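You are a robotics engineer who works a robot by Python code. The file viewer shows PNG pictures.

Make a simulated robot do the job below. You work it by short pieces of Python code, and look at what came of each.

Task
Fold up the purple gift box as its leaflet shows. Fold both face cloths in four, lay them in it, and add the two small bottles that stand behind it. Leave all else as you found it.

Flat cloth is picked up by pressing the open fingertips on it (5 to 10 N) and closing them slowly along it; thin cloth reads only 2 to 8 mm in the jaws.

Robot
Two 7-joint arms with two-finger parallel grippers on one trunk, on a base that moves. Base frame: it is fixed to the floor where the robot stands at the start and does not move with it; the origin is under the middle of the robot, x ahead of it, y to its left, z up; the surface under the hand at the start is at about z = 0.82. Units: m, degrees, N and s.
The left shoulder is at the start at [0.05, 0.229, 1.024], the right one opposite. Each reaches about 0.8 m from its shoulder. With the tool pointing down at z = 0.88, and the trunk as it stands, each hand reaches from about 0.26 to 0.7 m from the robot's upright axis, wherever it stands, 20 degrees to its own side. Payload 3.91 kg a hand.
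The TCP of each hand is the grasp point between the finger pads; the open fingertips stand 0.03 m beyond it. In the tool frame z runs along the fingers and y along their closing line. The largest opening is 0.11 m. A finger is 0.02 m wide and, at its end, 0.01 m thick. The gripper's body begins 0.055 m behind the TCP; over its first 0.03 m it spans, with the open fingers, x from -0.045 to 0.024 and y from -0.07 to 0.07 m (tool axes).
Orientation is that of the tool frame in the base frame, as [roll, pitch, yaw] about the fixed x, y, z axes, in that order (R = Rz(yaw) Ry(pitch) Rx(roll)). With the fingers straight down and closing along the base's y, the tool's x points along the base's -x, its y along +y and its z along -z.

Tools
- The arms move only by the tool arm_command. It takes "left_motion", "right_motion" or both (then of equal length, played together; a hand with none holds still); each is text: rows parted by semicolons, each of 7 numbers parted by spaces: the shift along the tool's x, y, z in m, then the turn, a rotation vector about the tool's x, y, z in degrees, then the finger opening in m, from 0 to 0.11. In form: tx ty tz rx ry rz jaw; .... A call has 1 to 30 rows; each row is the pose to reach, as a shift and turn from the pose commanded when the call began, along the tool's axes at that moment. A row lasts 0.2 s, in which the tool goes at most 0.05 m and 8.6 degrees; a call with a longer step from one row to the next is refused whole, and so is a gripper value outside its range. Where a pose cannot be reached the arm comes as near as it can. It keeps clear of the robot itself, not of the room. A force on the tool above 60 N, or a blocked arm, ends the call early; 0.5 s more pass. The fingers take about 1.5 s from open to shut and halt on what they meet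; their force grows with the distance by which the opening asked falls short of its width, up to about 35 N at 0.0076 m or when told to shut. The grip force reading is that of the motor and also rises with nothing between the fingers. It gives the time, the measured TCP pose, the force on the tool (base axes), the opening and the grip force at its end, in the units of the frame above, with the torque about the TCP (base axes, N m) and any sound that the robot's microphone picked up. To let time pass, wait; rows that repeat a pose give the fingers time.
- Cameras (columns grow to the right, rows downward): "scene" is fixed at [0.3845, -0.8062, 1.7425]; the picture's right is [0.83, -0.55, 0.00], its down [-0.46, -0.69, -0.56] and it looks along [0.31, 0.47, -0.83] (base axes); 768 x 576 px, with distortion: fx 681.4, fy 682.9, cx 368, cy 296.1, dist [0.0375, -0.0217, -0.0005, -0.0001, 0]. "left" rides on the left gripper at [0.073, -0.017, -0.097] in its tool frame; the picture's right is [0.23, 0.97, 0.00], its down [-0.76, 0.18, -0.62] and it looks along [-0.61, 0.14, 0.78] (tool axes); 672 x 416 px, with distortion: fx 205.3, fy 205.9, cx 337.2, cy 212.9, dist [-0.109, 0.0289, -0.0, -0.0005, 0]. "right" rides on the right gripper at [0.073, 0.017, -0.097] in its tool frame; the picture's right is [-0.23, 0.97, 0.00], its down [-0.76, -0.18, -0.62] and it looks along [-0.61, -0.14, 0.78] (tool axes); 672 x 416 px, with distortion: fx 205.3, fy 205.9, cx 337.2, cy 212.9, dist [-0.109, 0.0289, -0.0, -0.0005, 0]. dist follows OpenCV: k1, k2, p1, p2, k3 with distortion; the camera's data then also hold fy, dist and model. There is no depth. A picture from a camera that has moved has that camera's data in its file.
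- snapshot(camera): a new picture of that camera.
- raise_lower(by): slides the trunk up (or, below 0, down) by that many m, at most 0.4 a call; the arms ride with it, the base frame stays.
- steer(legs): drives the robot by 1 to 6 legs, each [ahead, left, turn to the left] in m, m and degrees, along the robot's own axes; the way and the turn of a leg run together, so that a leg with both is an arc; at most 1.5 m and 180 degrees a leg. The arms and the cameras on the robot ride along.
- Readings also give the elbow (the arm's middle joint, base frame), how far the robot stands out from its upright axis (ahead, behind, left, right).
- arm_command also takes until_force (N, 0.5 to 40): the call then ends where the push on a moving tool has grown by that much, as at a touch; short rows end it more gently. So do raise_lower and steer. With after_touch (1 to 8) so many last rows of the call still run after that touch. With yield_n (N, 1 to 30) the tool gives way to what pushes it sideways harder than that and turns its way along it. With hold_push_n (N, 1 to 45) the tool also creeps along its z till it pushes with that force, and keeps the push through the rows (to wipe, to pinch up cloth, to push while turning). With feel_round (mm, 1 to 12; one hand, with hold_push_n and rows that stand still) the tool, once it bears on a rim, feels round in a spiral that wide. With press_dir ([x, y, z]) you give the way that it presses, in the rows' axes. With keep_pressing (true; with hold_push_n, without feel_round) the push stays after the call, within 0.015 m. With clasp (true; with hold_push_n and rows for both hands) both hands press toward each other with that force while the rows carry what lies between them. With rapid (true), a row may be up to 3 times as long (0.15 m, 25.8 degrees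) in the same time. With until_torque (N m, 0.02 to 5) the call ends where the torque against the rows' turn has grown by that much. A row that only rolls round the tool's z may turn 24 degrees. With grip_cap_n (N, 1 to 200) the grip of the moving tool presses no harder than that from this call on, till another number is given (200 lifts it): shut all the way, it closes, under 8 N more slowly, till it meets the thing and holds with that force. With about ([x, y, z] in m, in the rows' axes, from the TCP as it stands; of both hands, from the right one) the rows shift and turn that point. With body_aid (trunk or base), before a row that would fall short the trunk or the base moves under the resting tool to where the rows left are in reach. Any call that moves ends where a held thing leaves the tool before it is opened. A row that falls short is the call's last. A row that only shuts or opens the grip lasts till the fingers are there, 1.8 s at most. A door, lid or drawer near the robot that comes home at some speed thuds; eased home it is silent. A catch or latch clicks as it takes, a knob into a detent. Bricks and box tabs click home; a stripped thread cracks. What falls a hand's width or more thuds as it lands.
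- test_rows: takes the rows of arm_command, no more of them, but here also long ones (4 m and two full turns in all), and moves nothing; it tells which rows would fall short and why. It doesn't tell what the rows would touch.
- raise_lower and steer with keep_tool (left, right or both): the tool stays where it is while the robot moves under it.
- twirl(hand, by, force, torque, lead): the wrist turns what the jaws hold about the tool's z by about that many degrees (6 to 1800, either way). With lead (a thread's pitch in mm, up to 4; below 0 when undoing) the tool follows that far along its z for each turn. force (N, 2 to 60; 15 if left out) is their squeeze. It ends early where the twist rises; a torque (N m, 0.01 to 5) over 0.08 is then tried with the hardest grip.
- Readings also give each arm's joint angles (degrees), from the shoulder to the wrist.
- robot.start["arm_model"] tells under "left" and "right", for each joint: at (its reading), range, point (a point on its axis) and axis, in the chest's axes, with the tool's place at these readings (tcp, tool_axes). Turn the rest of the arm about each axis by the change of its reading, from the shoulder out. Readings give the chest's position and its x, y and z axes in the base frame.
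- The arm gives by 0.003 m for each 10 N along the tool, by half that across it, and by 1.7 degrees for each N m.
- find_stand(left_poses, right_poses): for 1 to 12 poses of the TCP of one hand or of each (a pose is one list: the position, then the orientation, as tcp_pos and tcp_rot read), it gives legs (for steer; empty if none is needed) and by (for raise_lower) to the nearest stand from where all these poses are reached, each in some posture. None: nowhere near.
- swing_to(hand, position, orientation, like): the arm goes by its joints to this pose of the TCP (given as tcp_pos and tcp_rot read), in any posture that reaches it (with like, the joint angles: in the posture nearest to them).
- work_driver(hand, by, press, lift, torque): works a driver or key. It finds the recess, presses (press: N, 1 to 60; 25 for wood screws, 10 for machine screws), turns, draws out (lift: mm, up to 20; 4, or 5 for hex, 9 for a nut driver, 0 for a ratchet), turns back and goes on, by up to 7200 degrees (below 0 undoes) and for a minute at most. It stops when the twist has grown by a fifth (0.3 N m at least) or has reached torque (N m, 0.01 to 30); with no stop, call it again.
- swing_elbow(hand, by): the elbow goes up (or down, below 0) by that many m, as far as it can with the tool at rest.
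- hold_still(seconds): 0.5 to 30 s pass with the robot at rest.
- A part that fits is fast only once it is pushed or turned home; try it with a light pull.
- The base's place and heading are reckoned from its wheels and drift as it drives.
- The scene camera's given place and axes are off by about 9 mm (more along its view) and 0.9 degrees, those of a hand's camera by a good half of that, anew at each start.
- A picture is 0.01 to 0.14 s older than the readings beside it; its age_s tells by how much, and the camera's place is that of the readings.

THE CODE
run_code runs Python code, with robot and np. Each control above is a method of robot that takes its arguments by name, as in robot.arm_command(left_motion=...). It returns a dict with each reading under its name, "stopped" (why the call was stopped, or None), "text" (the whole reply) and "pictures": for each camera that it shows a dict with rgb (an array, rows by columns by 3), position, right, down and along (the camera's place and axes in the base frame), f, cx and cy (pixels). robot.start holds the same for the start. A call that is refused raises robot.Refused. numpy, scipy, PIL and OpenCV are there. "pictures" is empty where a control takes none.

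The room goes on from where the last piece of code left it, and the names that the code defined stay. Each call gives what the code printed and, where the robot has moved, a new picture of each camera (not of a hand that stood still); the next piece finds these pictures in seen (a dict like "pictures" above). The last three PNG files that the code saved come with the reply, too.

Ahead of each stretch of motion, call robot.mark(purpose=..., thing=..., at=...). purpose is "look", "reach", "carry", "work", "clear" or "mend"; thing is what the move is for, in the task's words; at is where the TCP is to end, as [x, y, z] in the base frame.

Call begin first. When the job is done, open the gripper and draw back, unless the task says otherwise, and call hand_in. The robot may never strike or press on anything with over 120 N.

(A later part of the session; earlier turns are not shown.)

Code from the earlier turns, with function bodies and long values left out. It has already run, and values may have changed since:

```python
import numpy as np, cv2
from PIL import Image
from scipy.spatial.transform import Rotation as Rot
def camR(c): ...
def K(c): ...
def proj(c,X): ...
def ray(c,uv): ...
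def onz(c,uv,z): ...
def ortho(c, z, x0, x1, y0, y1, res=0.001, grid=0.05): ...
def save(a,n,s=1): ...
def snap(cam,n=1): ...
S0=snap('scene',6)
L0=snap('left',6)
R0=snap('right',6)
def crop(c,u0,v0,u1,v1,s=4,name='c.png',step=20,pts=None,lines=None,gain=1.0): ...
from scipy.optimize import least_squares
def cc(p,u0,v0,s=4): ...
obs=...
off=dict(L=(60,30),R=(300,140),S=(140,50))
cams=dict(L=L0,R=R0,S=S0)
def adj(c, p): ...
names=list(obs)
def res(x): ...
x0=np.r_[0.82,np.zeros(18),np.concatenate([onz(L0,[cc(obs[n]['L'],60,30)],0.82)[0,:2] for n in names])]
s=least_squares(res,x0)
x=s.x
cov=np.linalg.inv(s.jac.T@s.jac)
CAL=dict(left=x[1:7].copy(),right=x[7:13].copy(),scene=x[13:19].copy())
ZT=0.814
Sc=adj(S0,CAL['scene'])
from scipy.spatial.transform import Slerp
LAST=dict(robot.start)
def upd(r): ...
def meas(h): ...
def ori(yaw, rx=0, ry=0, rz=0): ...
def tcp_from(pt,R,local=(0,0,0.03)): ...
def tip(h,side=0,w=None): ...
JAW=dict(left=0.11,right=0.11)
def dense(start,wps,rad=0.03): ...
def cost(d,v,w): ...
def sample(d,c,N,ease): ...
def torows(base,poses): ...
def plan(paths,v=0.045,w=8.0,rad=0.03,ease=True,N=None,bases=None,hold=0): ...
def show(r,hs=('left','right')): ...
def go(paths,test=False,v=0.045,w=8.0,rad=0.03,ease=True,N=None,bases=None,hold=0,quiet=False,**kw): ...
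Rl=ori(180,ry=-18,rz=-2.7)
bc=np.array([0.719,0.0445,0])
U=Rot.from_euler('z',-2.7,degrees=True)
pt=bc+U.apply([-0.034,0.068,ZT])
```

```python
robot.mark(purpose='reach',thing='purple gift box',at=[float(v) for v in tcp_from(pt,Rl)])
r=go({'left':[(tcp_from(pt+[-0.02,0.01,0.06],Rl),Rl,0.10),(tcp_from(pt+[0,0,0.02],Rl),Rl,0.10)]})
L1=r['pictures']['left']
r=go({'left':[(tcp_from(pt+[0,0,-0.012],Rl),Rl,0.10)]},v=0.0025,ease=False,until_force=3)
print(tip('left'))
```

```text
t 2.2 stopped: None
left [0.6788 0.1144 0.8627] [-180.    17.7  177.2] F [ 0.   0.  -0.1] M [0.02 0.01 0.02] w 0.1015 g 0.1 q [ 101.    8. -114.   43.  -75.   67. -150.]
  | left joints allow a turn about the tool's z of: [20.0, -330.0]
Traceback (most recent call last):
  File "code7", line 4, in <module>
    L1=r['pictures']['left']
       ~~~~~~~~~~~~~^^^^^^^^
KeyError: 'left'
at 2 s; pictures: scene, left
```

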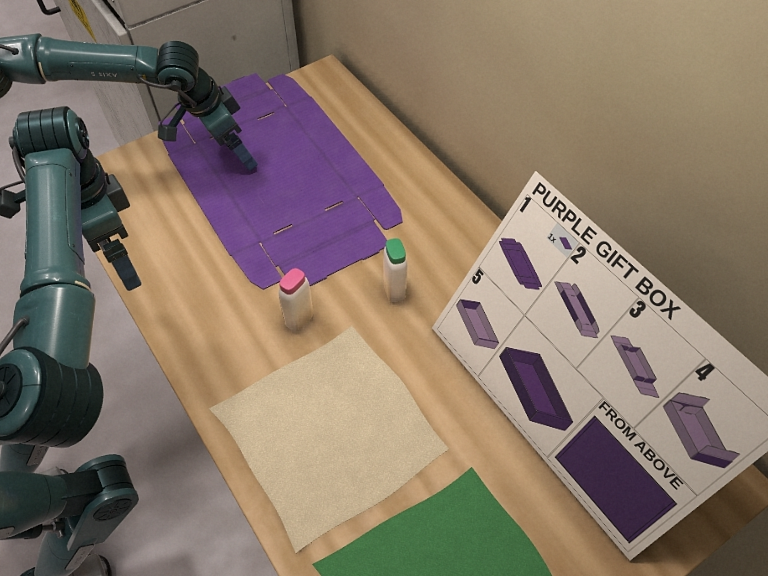

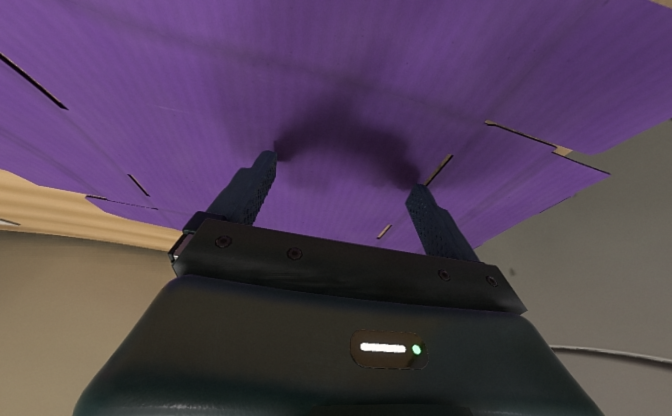

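```python
L1=snap('left',3)
r=go({'left':[(tcp_from(pt+[0,0,-0.012],Rl),Rl,0.10)]},v=0.0025,ease=False,until_force=3)
print(tip('left'))
```

```text
t 4.0 stopped: stopped in row 6 (left hand): the force on the tool changed by as much as was asked; the commanded pose now lies on the row's line, as far along as the tool got
left [0.679  0.1144 0.8525] [179.8  17.9 177.2] F [ 0.  -0.2  0.5] M [0.05 0.03 0.03] w 0.1015 g 0.0 q [ 100.    8. -114.   43.  -76.   66. -149.]
  | left joints allow a turn about the tool's z of: [20.0, -320.0] | stopped in row 6 (left hand): the force on the tool changed by as much as was asked; the commanded pose now lies on the row's line, as far along as the tool got
[0.68821475 0.11405417 0.82395234]
at 4 s; pictures: scene, left
```

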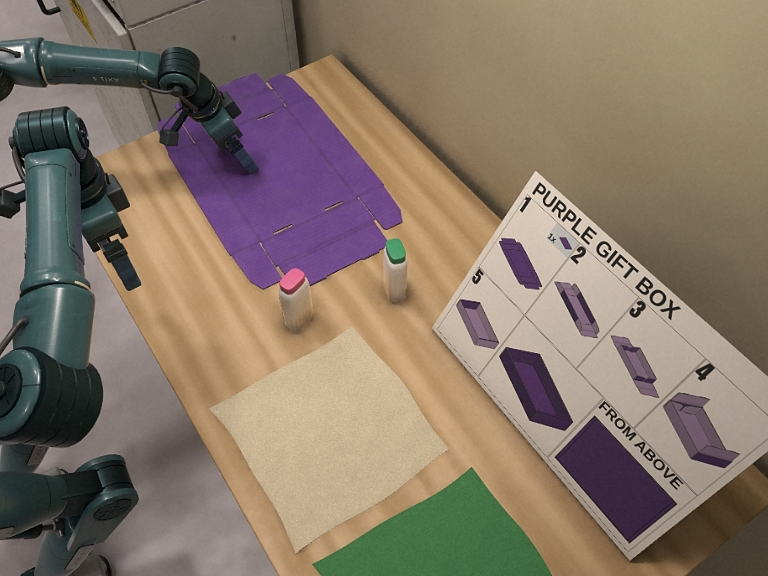

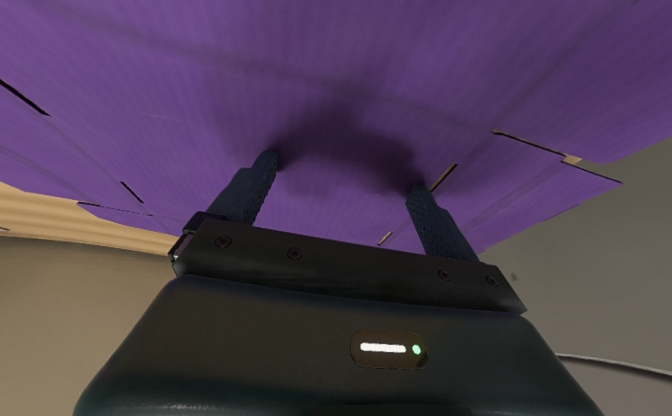

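```python
ZB=0.821
L2=snap('left',4)
def blank_lines(ang=None):
    # panels in box frame (X across, Y along); ang: dict of fold angles in degrees
    a=dict(far=0,near=0,fl=0,fr=0,nl=0,nr=0,L=0,R=0,Li=0,Ri=0); a.update(ang or {})
    hx,hy,H=DIM['hx'],DIM['hy'],DIM['H']; out=[]
    out.append(np.array([[hx,hy,0],[-hx,hy,0],[-hx,-hy,0],[hx,-hy,0],[hx,hy,0]]))
    for sy in(1,-1):
        for sx in(1,-1): out.append(np.array([[sx*0.033,sy*DIM['slot'],0],[sx*0.069,sy*DIM['slot'],0]]))
    for sx,k in((1,'far'),(-1,'near')):
        th=np.radians(a[k]); e=np.array([sx*np.cos(th),0,np.sin(th)]); n=np.array([-sx*np.sin(th),0,np.cos(th)]); o=np.array([sx*hx,0,0]); ey=DIM['ey']; Y=np.array([0,1.,0])
        out.append(np.array([o+ey*Y,o+ey*Y+H*e,o-ey*Y+H*e,o-ey*Y]))
        for sy,k2 in((1,'l'),(-1,'r')):
            ph=np.radians(a[k[0]+k2]); d=sy*Y*np.cos(ph)+n*np.sin(ph); b=o+sy*ey*Y; E=DIM['E']
            out.append(np.array([b+0.002*e,b+0.002*e+E*d,b+(H-0.017)*e+E*d,b+(H-0.006)*e+(E-0.024)*d,b+(H-0.002)*e]))
    for sy,k in((1,'L'),(-1,'R')):
        th=np.radians(a[k]); X=np.array([1.,0,0]); dv=lambda t:np.array([0,sy*np.cos(t),np.sin(t)])
        o=np.array([0,sy*hy,0]); p1=o+DIM['Ho']*dv(th); p2=p1+DIM['St']*dv(th+np.radians(a[k+'i'])/2); p3=p2+DIM['Hi']*dv(th+np.radians(a[k+'i']))
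        out.append(np.array([o+hx*X,p1+hx*X,p1-hx*X,o-hx*X])); w=DIM['wi']
        out.append(np.array([p2+w*X,p3+w*X,p3-w*X,p2-w*X,p2+w*X]))
    return out
DIM=dict(hx=0.0965,hy=0.142,H=0.057,ey=0.140,E=0.091,Ho=0.060,St=0.007,Hi=0.056,wi=0.0915,slot=0.1365)
def B2W(p,B=None):
    B=BOX if B is None else B
    return Rot.from_euler('z',B[2],degrees=True).apply(np.array(p,float))+[B[0],B[1],ZB]
def W2B(p,B=None):
    B=BOX if B is None else B
    return Rot.from_euler('z',-B[2],degrees=True).apply(np.array(p,float)-[B[0],B[1],ZB])
def overlay(c,name,ang=None,B=None,box=None,s=2,gain=1.4,pts=None):
    ls=[proj(c,B2W(np.vstack([np.linspace(a,b,8) for a,b in zip(l[:-1],l[1:])]),B)) for l in blank_lines(ang)]
    h,w=c['rgb'].shape[:2]; box=box or (0,0,w,h)
    crop(c,*box,s=s,name=name,lines=ls,gain=gain,pts=pts)
BOX=[0.716,0.0445,-2.7]
def fingerpts(h,w=None):
    p,R=meas(h); w=LAST[h+'_width'] if w is None else w
    return p+R.apply([[a*0.01,b*w/2,0.03] for a in(1,-1) for b in(1,-1)])
overlay(L2,'a.png',pts=proj(L2,fingerpts('left')))
crop(L2,220,120,480,240,5,'b.png',gain=1.8,pts=proj(L2,fingerpts('left')))
crop(L2,470,110,640,220,7,'c.png',gain=1.5)
```

```text
at 4 s; pictures: a.png, b.png, c.png
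```

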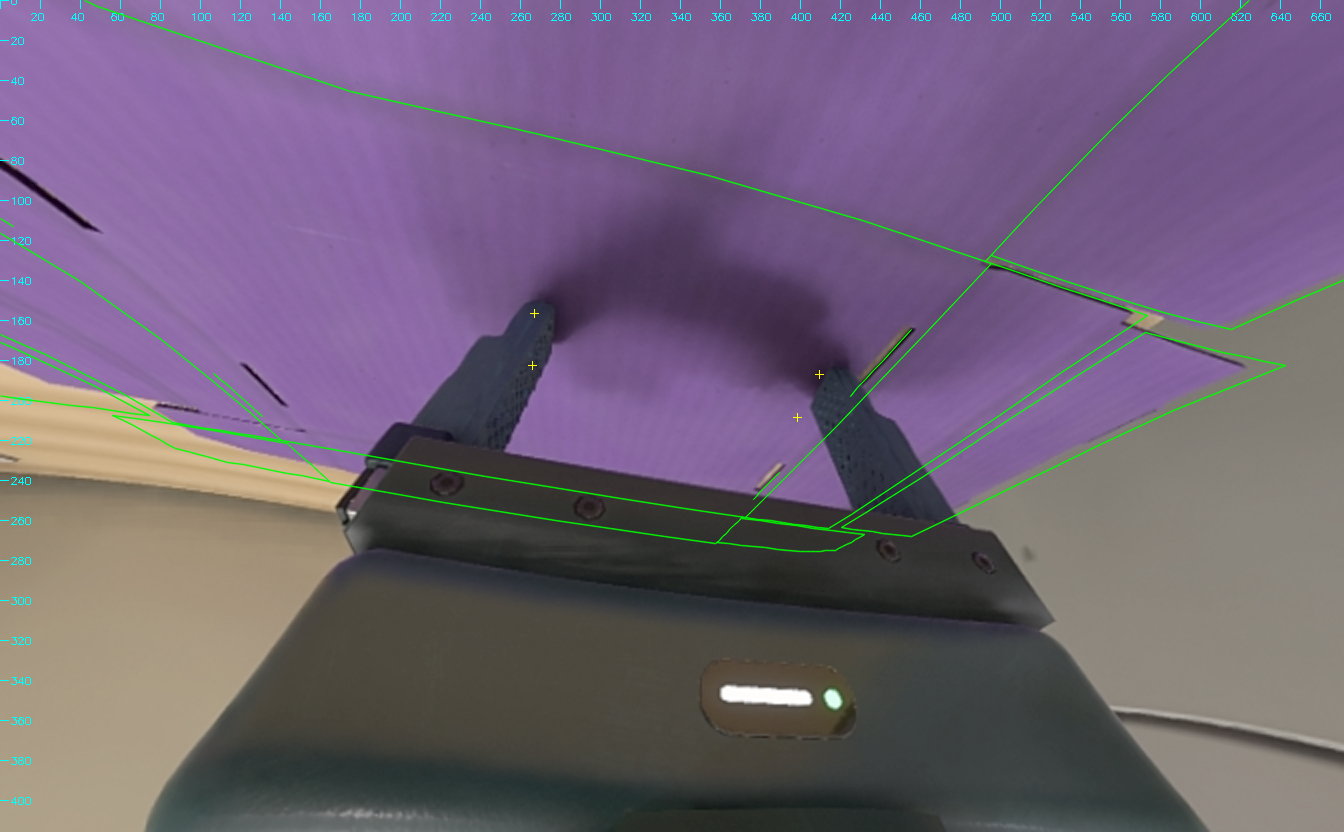

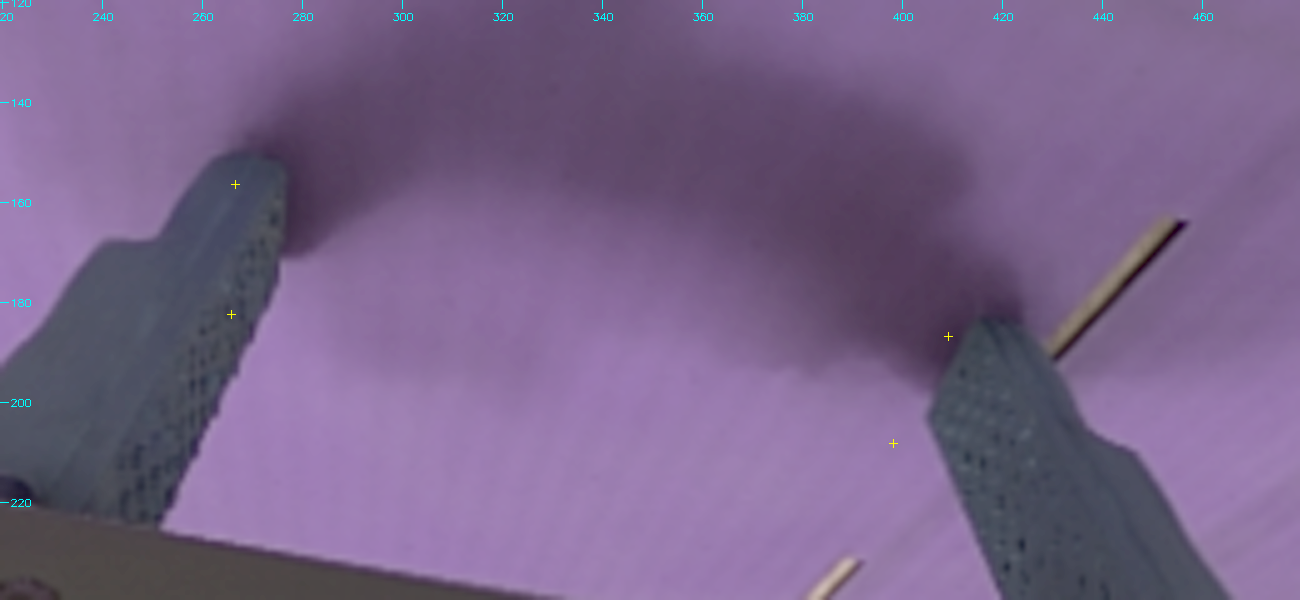

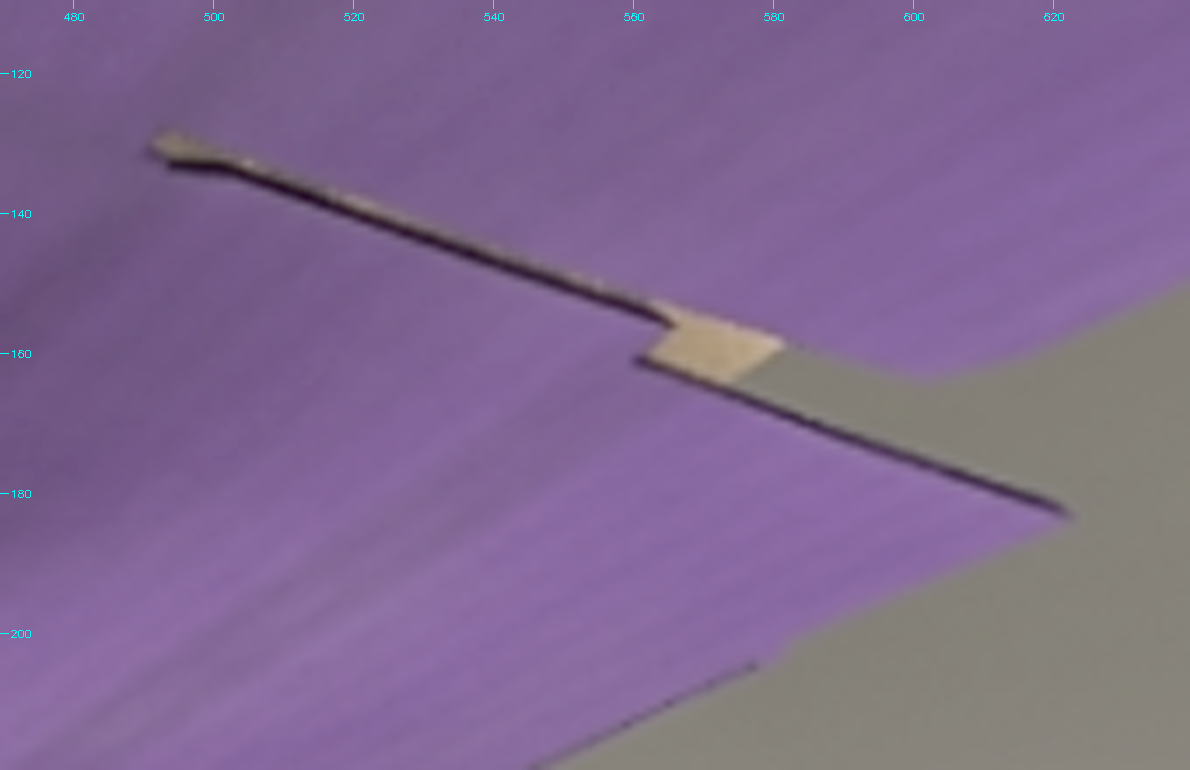

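```python
def mont(items,name):
    ims=[]
    for c,b,s,g in items:
        crop(c,*b,s=s,name='/tmp/_t.png',gain=g,step=10); ims.append(np.array(Image.open('/tmp/_t.png')))
    H=max(i.shape[0] for i in ims)
    Image.fromarray(np.hstack([np.pad(i,((0,H-i.shape[0]),(0,6),(0,0))) for i in ims])).save(name)
mont([(R0,(220,175,290,245),9,2.0),(R0,(390,140,460,210),9,2.0)],'a.png')
mont([(L0,(230,135,300,205),9,2.0),(L0,(390,170,460,240),9,2.0)],'b.png')
mont([(L2,(0,70,170,230),5,1.3),(L2,(360,210,410,260),8,1.3)],'c.png')
```

```text
at 4 s; pictures: b.png, _t.png, c.png
```

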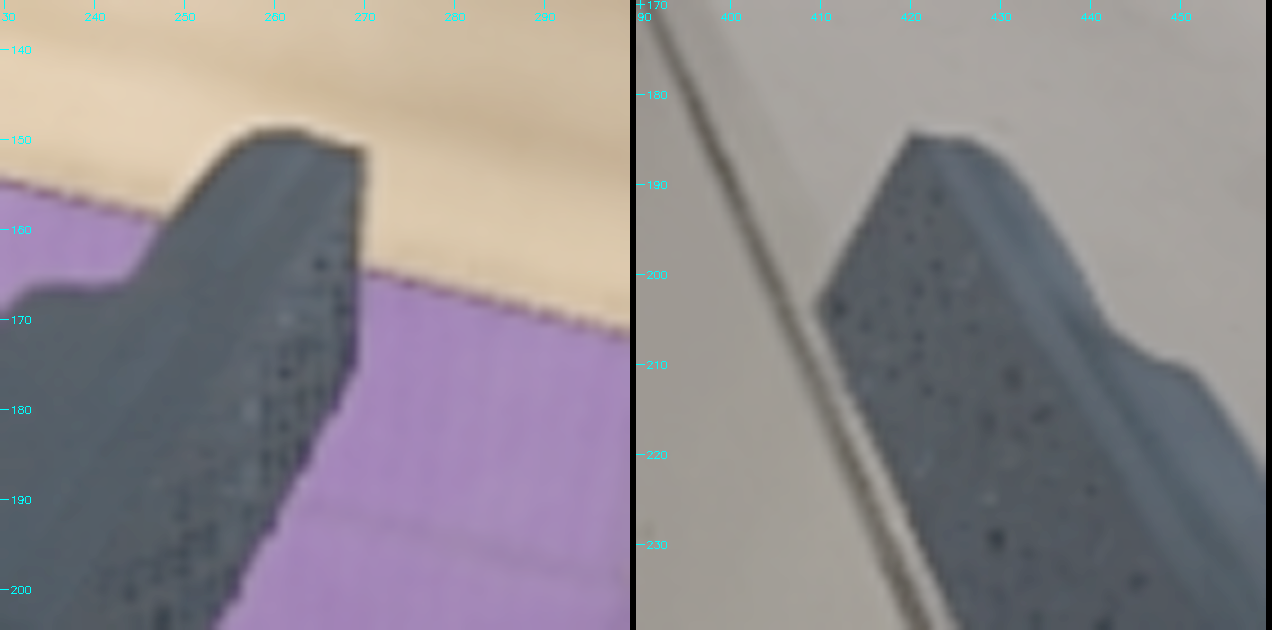

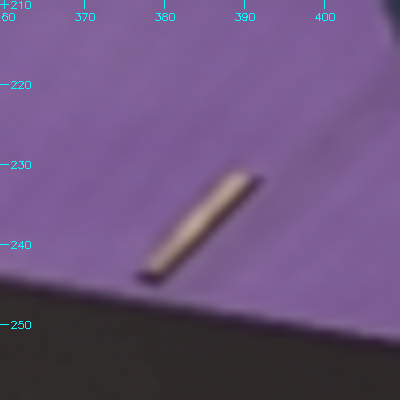

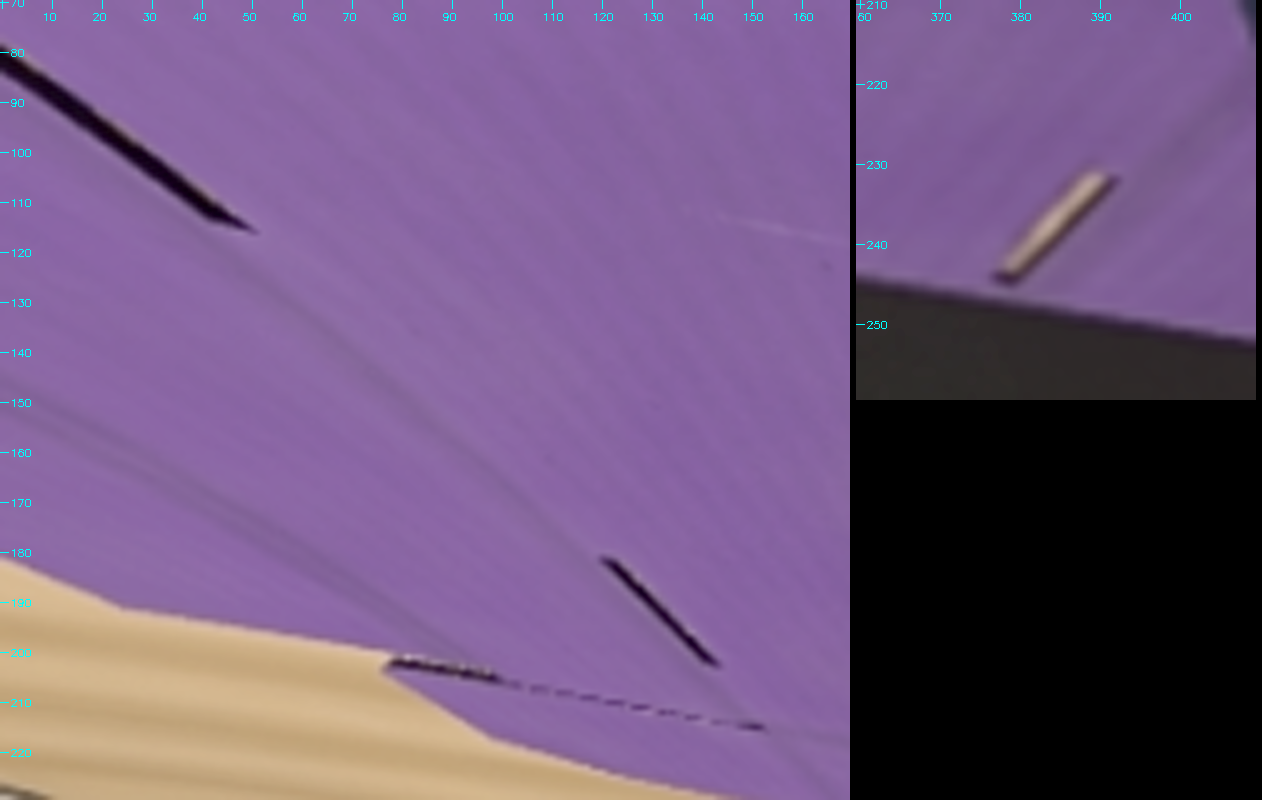

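View /workdir/runs/start0/a.png

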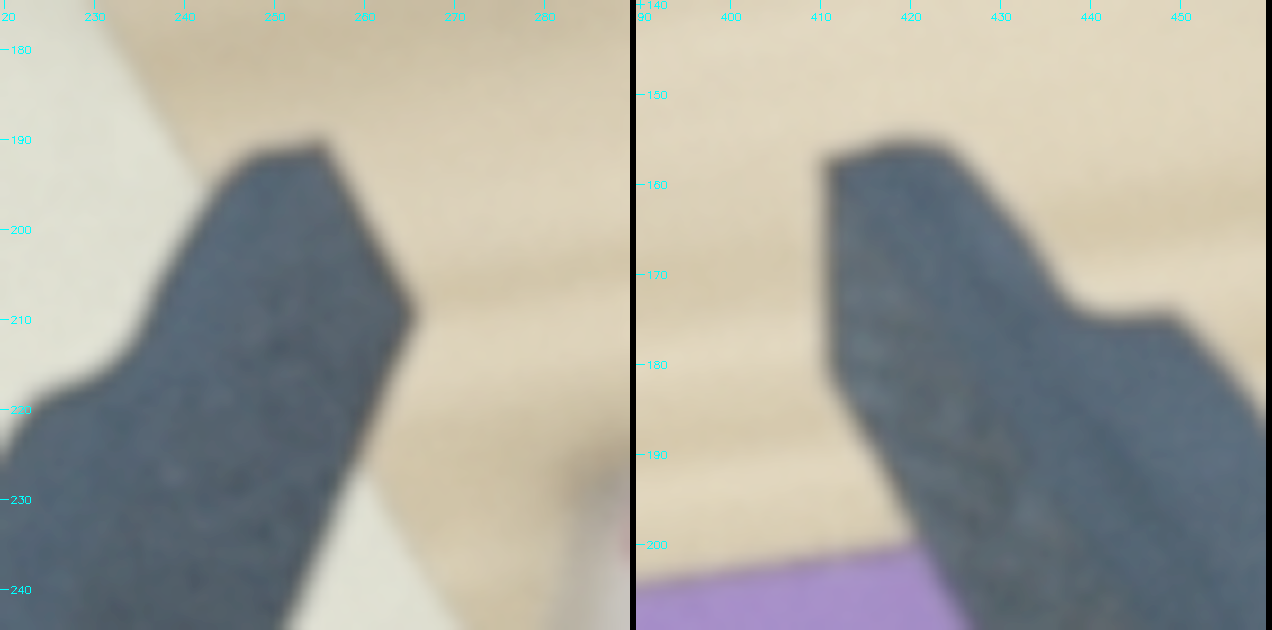

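```python
def startpose(h): return np.array(robot.start[h+'_tcp_pos']),Rot.from_euler('xyz',robot.start[h+'_tcp_rot'],degrees=True)
FO=dict(L=[((1,-1),(270.2,150.8)),((-1,-1),(269.3,175)),((1,1),(420.3,184.2)),((-1,1),(409.3,203.7))],
        R=[((1,-1),(255.7,190)),((-1,-1),(266.2,209.5)),((1,1),(410.2,156.8)),((-1,1),(410.7,180.5))])
O={n:{k:cc(uv,*off[k]) for k,uv in o.items()} for n,o in obs.items()}
O['E']['L2']=(493,130); O['M']['L2']=(76,203); O['K']['L2']=(571,159)
O['P']=dict(L2=(383.5,237.5),S=cc((503,263),140,50))
O['Q']=dict(L2=(132,192.5),S=cc((775,624),140,50))
O['T']=dict(L2=(153,215),S=cc((873,590),140,50))
O['U']=dict(L2=(24,191),L=cc((235,773),60,30))
O['V']=dict(L2=(97,217),S=cc((1050,688),140,50),L=cc((313,838),60,30))
O['W']=dict(L=cc((1296,85),60,30))
cams=dict(L=L0,R=R0,S=S0,L2=L2); names=list(O)
def shiftc(c,d): c=dict(c); c['position']=c['position']+d; return c
def res(x):
    z=x[0]; ps=dict(L=x[1:7],R=x[7:13],S=x[13:19]); ps['L2']=ps['L']; kin=dict(L=x[19:22],R=x[22:25],S=np.zeros(3),L2=np.zeros(3)); a=x[25]; pts=x[26:].reshape(-1,2); r=[]
    cs={k:adj(cams[k],ps[k]) for k in cams}
    for n,p in zip(names,pts):
        for k,uv in O[n].items():
            r+=list((proj(shiftc(cs[k],kin[k]),[p[0],p[1],z])[0]-uv)/(1.2 if k=='L2' else 0.6))
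    for k,h in(('L','left'),('R','right')):
        p,R=startpose(h)
        for (sa,sb),uv in FO[k]: r+=list((proj(cs[k],p+R.apply([sa*a,sb*0.055,0.03]))[0]-uv)/0.6)
        r+=list(kin[k]/0.003)
    for k,(a_,b) in dict(L=(0.35,0.004),R=(0.35,0.004),S=(0.55,0.006)).items():
        r+=list(ps[k][:3]/np.radians(a_))+list(ps[k][3:]/b)
    r.append((z-0.821)/0.0015)
    return np.array(r)
x0=np.r_[0.82,np.zeros(24),0.01,np.concatenate([onz(cams[list(O[n])[0]],[list(O[n].values())[0]],0.82)[0,:2] for n in names])]
s=least_squares(res,x0,loss='soft_l1'); x=s.x
print('z',x[0],'cost',s.cost,'a',x[25],'kin',x[19:25].round(4))
for k,i in dict(L=1,R=7,S=13).items(): print(k,np.degrees(x[i:i+3]).round(2),x[i+3:i+6].round(4))
for n,p in zip(names,x[26:].reshape(-1,2)): print(n,p.round(4))
CAL=dict(left=x[1:7].copy(),right=x[7:13].copy(),scene=x[13:19].copy())
def cam(name,n=3): return adj(snap(name,n),CAL[name])
Sc=adj(S0,CAL['scene'])
save(ortho(Sc,x[0],0.5,0.95,-0.35,0.35,0.0005,grid=None),'o1.png')
```

```text
z 0.8179816556184974 cost 15.624059398806033 a 0.009247855461085955 kin [ 0.0021 -0.0016  0.0001  0.0019  0.0041  0.0019]
L [0.22 0.31 0.39] [-0.0049  0.0034 -0.0029]
R [ 0.18 -0.45 -0.34] [ 0.001  -0.0009  0.0011]
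S [ 0.57  0.68 -0.53] [-0.0034  0.0037 -0.0019]
A [ 0.5741 -0.1824]
B [ 0.561  -0.0888]
C [ 0.6155 -0.0959]
D [ 0.6624 -0.0916]
E [0.6302 0.1902]
F [0.6759 0.1806]
G [0.5741 0.1886]
H [0.5965 0.2799]
I [0.6432 0.3084]
J [ 0.6175 -0.2157]
K [0.6346 0.2548]
M [ 0.8111 -0.1926]
P [0.7775 0.1764]
Q [ 0.7643 -0.0959]
T [ 0.8118 -0.1028]
U [ 0.7964 -0.2237]
V [ 0.8439 -0.1957]
W [0.374  0.2626]
at 4 s; pictures: o1.png
```

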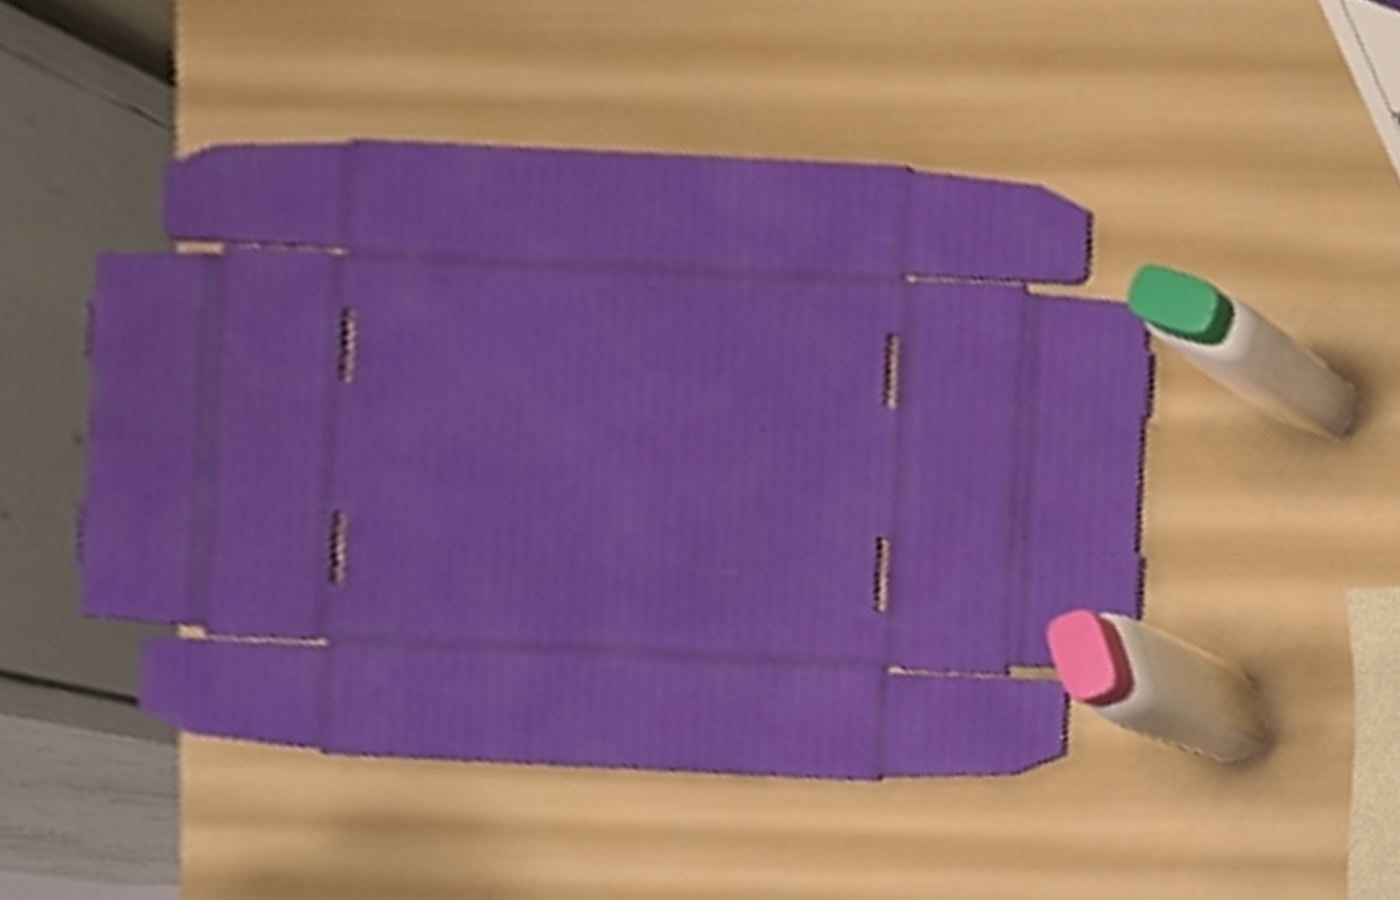

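```python
DIM.update(hx=0.096,hy=0.1415,H=0.057,ey=0.1385,E=0.092,slot=0.1362,wi=0.091)
def run(poses,bases=None,quiet=False,**kw):
    # poses: dict hand -> list of (p,R,jaw), one per row
    bs={h:(bases or {}).get(h) or meas(h) for h in poses}
    if 'press' in kw:
        h=list(poses)[0]; kw['press_dir']=[float(v) for v in bs[h][1].inv().apply(kw.pop('press'))]
    r=upd(robot.arm_command(**{h+'_motion':torows(bs[h],poses[h]) for h in poses},**kw))
    for h in poses: JAW[h]=poses[h][-1][2]
    if not quiet: show(r,tuple(poses))
    return r
p0,R0_=meas('left'); t0=tip('left')
t1=np.array([0.473,0.132,t0[2]-0.003])
wps=[]
for f in np.linspace(0.1,1,10):
    R=ori(180,ry=-18*(1-f),rz=-2.7*(1-f)); wps.append((tcp_from(t0+(t1-t0)*f,R),R,0.10))
out,bs=plan({'left':wps},v=0.02,rad=0)
rows=[(p0,R0_,0.10)]*3+out['left']+[out['left'][-1]]*2
robot.mark(purpose='carry',thing='purple gift box',at=[float(v) for v in rows[-1][0]])
r=run({'left':rows},hold_push_n=14,press=[0,0,-1],keep_pressing=True)
print(tip('left'))
```

```text
t 7.8 stopped: None
left [0.4752 0.1313 0.8506] [179.8   0.7 179.9] F [ 4.4  0.  10.7] M [ 0.29 -0.04 -0.13] w 0.1015 g 0.0 q [ 111.   31. -115.   97.  -74.   74. -120.]
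  | left joints allow a turn about the tool's z of: [50.0, -300.0]
[0.47556669 0.13140408 0.82060242]
at 8 s; pictures: scene, left
```

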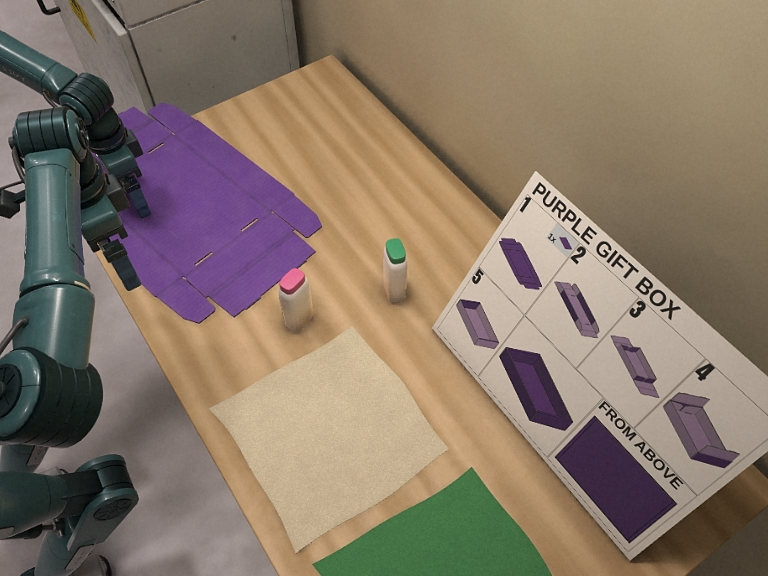

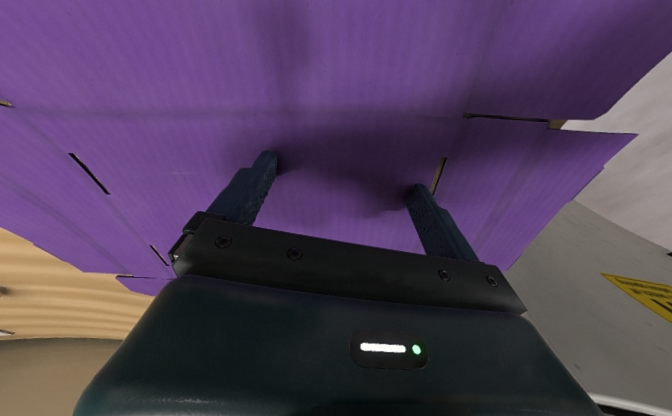

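```python
ZB=0.8195
S1=cam('scene',4); L3=cam('left',3); R1=cam('right',3)
save(np.vstack([ortho(S1,0.818,0.3,0.75,-0.35,0.4,0.00075),ortho(L3,0.8205,0.3,0.75,-0.35,0.4,0.00075)]),'o1.png')
save(ortho(R1,0.817,0.3,0.75,-0.35,0.4,0.00075),'o2.png')
```

```text
at 8 s; pictures: o1.png, o2.png
```

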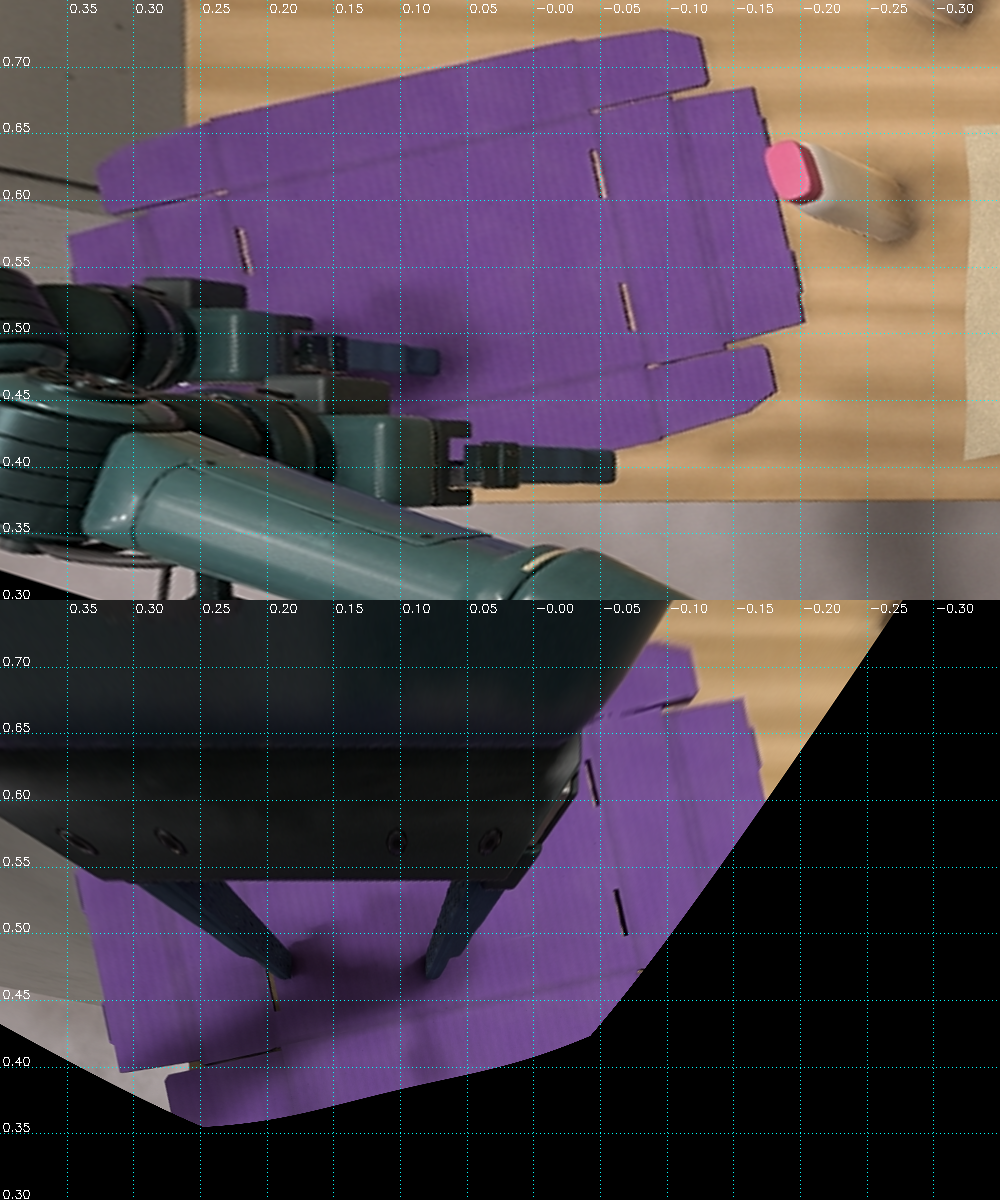

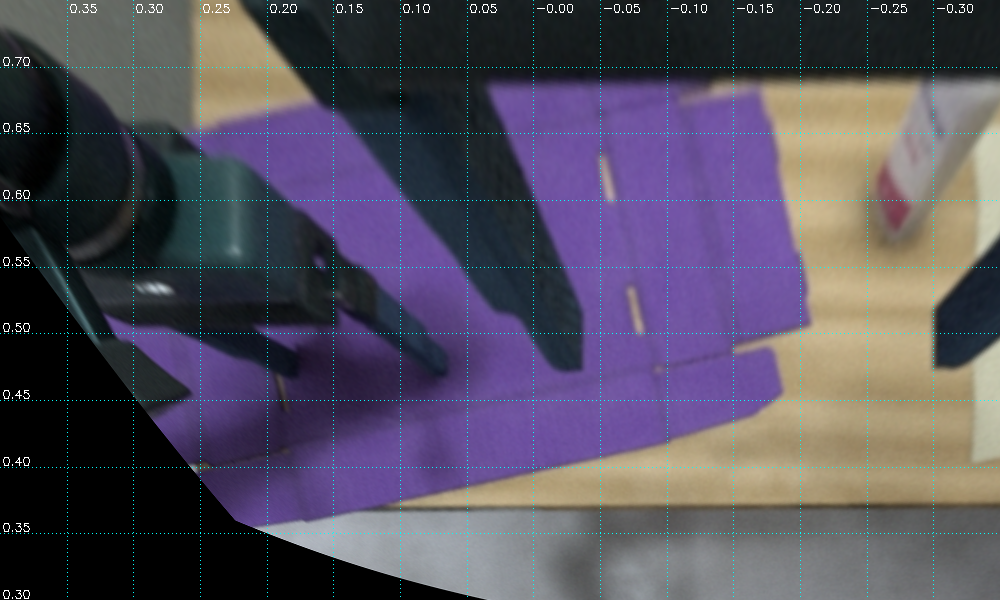

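```python
p0,R0_=meas('left'); piv=tip('left',1,0.112); print(piv)
Rr=Rot.from_euler('x',0.6,degrees=True); tc=tip('left')
def mv(f):
    Q=Rot.from_euler('z',-12.5*f,degrees=True); R=Q*Rr*R0_
    t=piv+Q.apply(tc-piv)+np.array([-0.005*f,0,0])
    return (tcp_from(t,R),R,0.10)
rows=[mv(0)]*2+[mv(f) for f in(0.08,0.22,0.4,0.58,0.76,0.9,1)]+[mv(1)]*2
robot.mark(purpose='mend',thing='purple gift box',at=[float(v) for v in rows[-1][0]])
r=run({'left':rows},hold_push_n=17,press=[0,0,-1],keep_pressing=True)
S1=cam('scene',4); L3=cam('left',3); R1=cam('right',3)
save(np.vstack([ortho(S1,0.818,0.3,0.75,-0.35,0.4,0.00075),ortho(R1,0.817,0.3,0.75,-0.35,0.4,0.00075)]),'o1.png')
```

```text
[0.47566204 0.18740366 0.82079788]
t 10.2 stopped: None
left [0.4586 0.1311 0.8506] [179.8   1.1 168.1] F [ 5.5 -3.1 16.2] M [ 0.06 -0.03  0.21] w 0.1011 g 0.0 q [ 111.   33. -114.  101.  -76.   74. -129.]
  | left joints allow a turn about the tool's z of: [40.0, -310.0]
at 10 s; pictures: scene, left, o1.png
```

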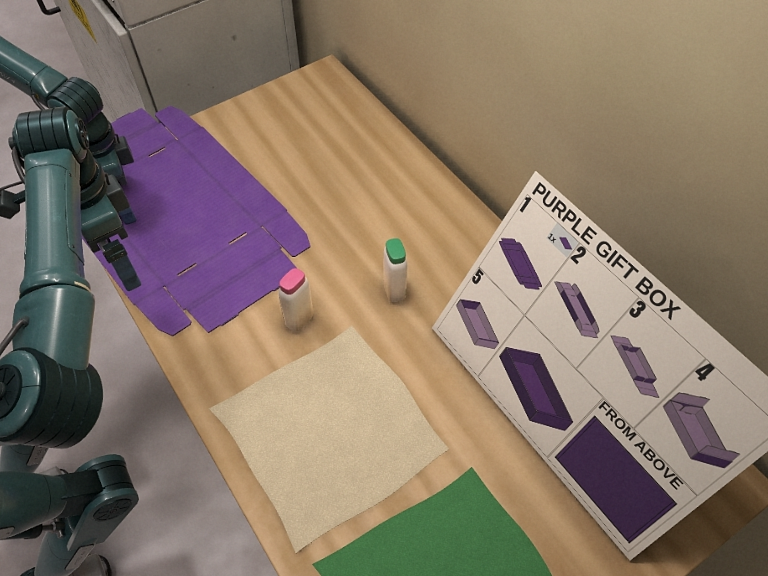

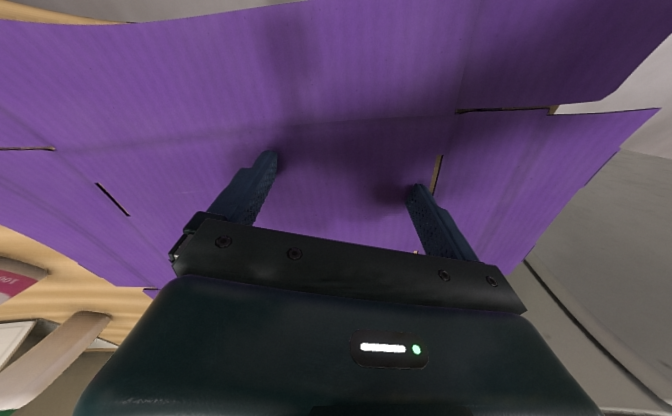

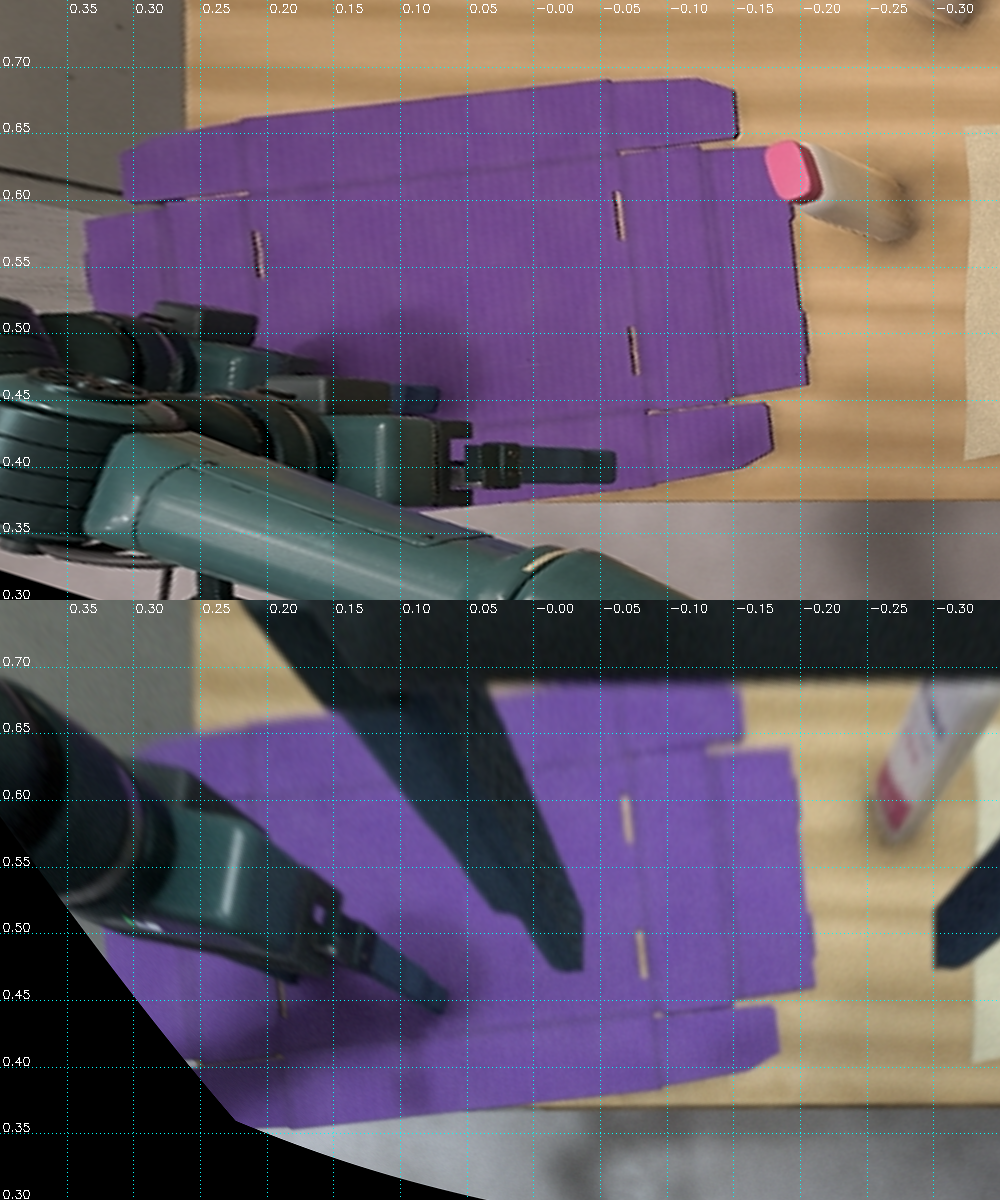

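```python
R0c=adj(R0,CAL['right']); L0c=adj(L0,CAL['left'])
save(np.vstack([ortho(R0c,0.05,-0.2,0.7,-1.2,0.8,0.002,grid=0.1),ortho(L0c,0.05,-0.2,0.7,-1.2,0.8,0.002,grid=0.1),ortho(S1,0.05,-0.2,0.7,-1.2,0.8,0.002,grid=0.1)]),'o1.png')
for z in(0.05,0.2,0.4,0.6): print(z,onz(S1,[[100,490],[95,568],[135,495]],z).round(3).tolist(),onz(R0c,[[312,16],[160,110]],z).round(3).tolist())
print(LAST['stands out'],LAST['chest position'],LAST['robot x, y, heading'])
crop(S1,0,380,260,576,4,'a.png',gain=1.8)
```

```text
0.05 [[0.103, 0.033, 0.05], [0.025, -0.136, 0.05], [0.17, -0.028, 0.05]] [[0.165, -0.184, 0.05], [0.308, -1.035, 0.05]]
0.2 [[0.127, -0.041, 0.2], [0.056, -0.196, 0.2], [0.189, -0.097, 0.2]] [[0.187, -0.175, 0.2], [0.31, -0.906, 0.2]]
0.4 [[0.16, -0.141, 0.4], [0.098, -0.275, 0.4], [0.214, -0.189, 0.4]] [[0.216, -0.163, 0.4], [0.313, -0.734, 0.4]]
0.6 [[0.193, -0.24, 0.6], [0.14, -0.355, 0.6], [0.238, -0.281, 0.6]] [[0.245, -0.15, 0.6], [0.315, -0.563, 0.6]]
[0.51, 0.3, 0.45, 0.46] [-0.0004, -0.0005, 1.0243] [0.0014, -0.0008, -0.0]
at 10 s; pictures: o1.png, a.png
```

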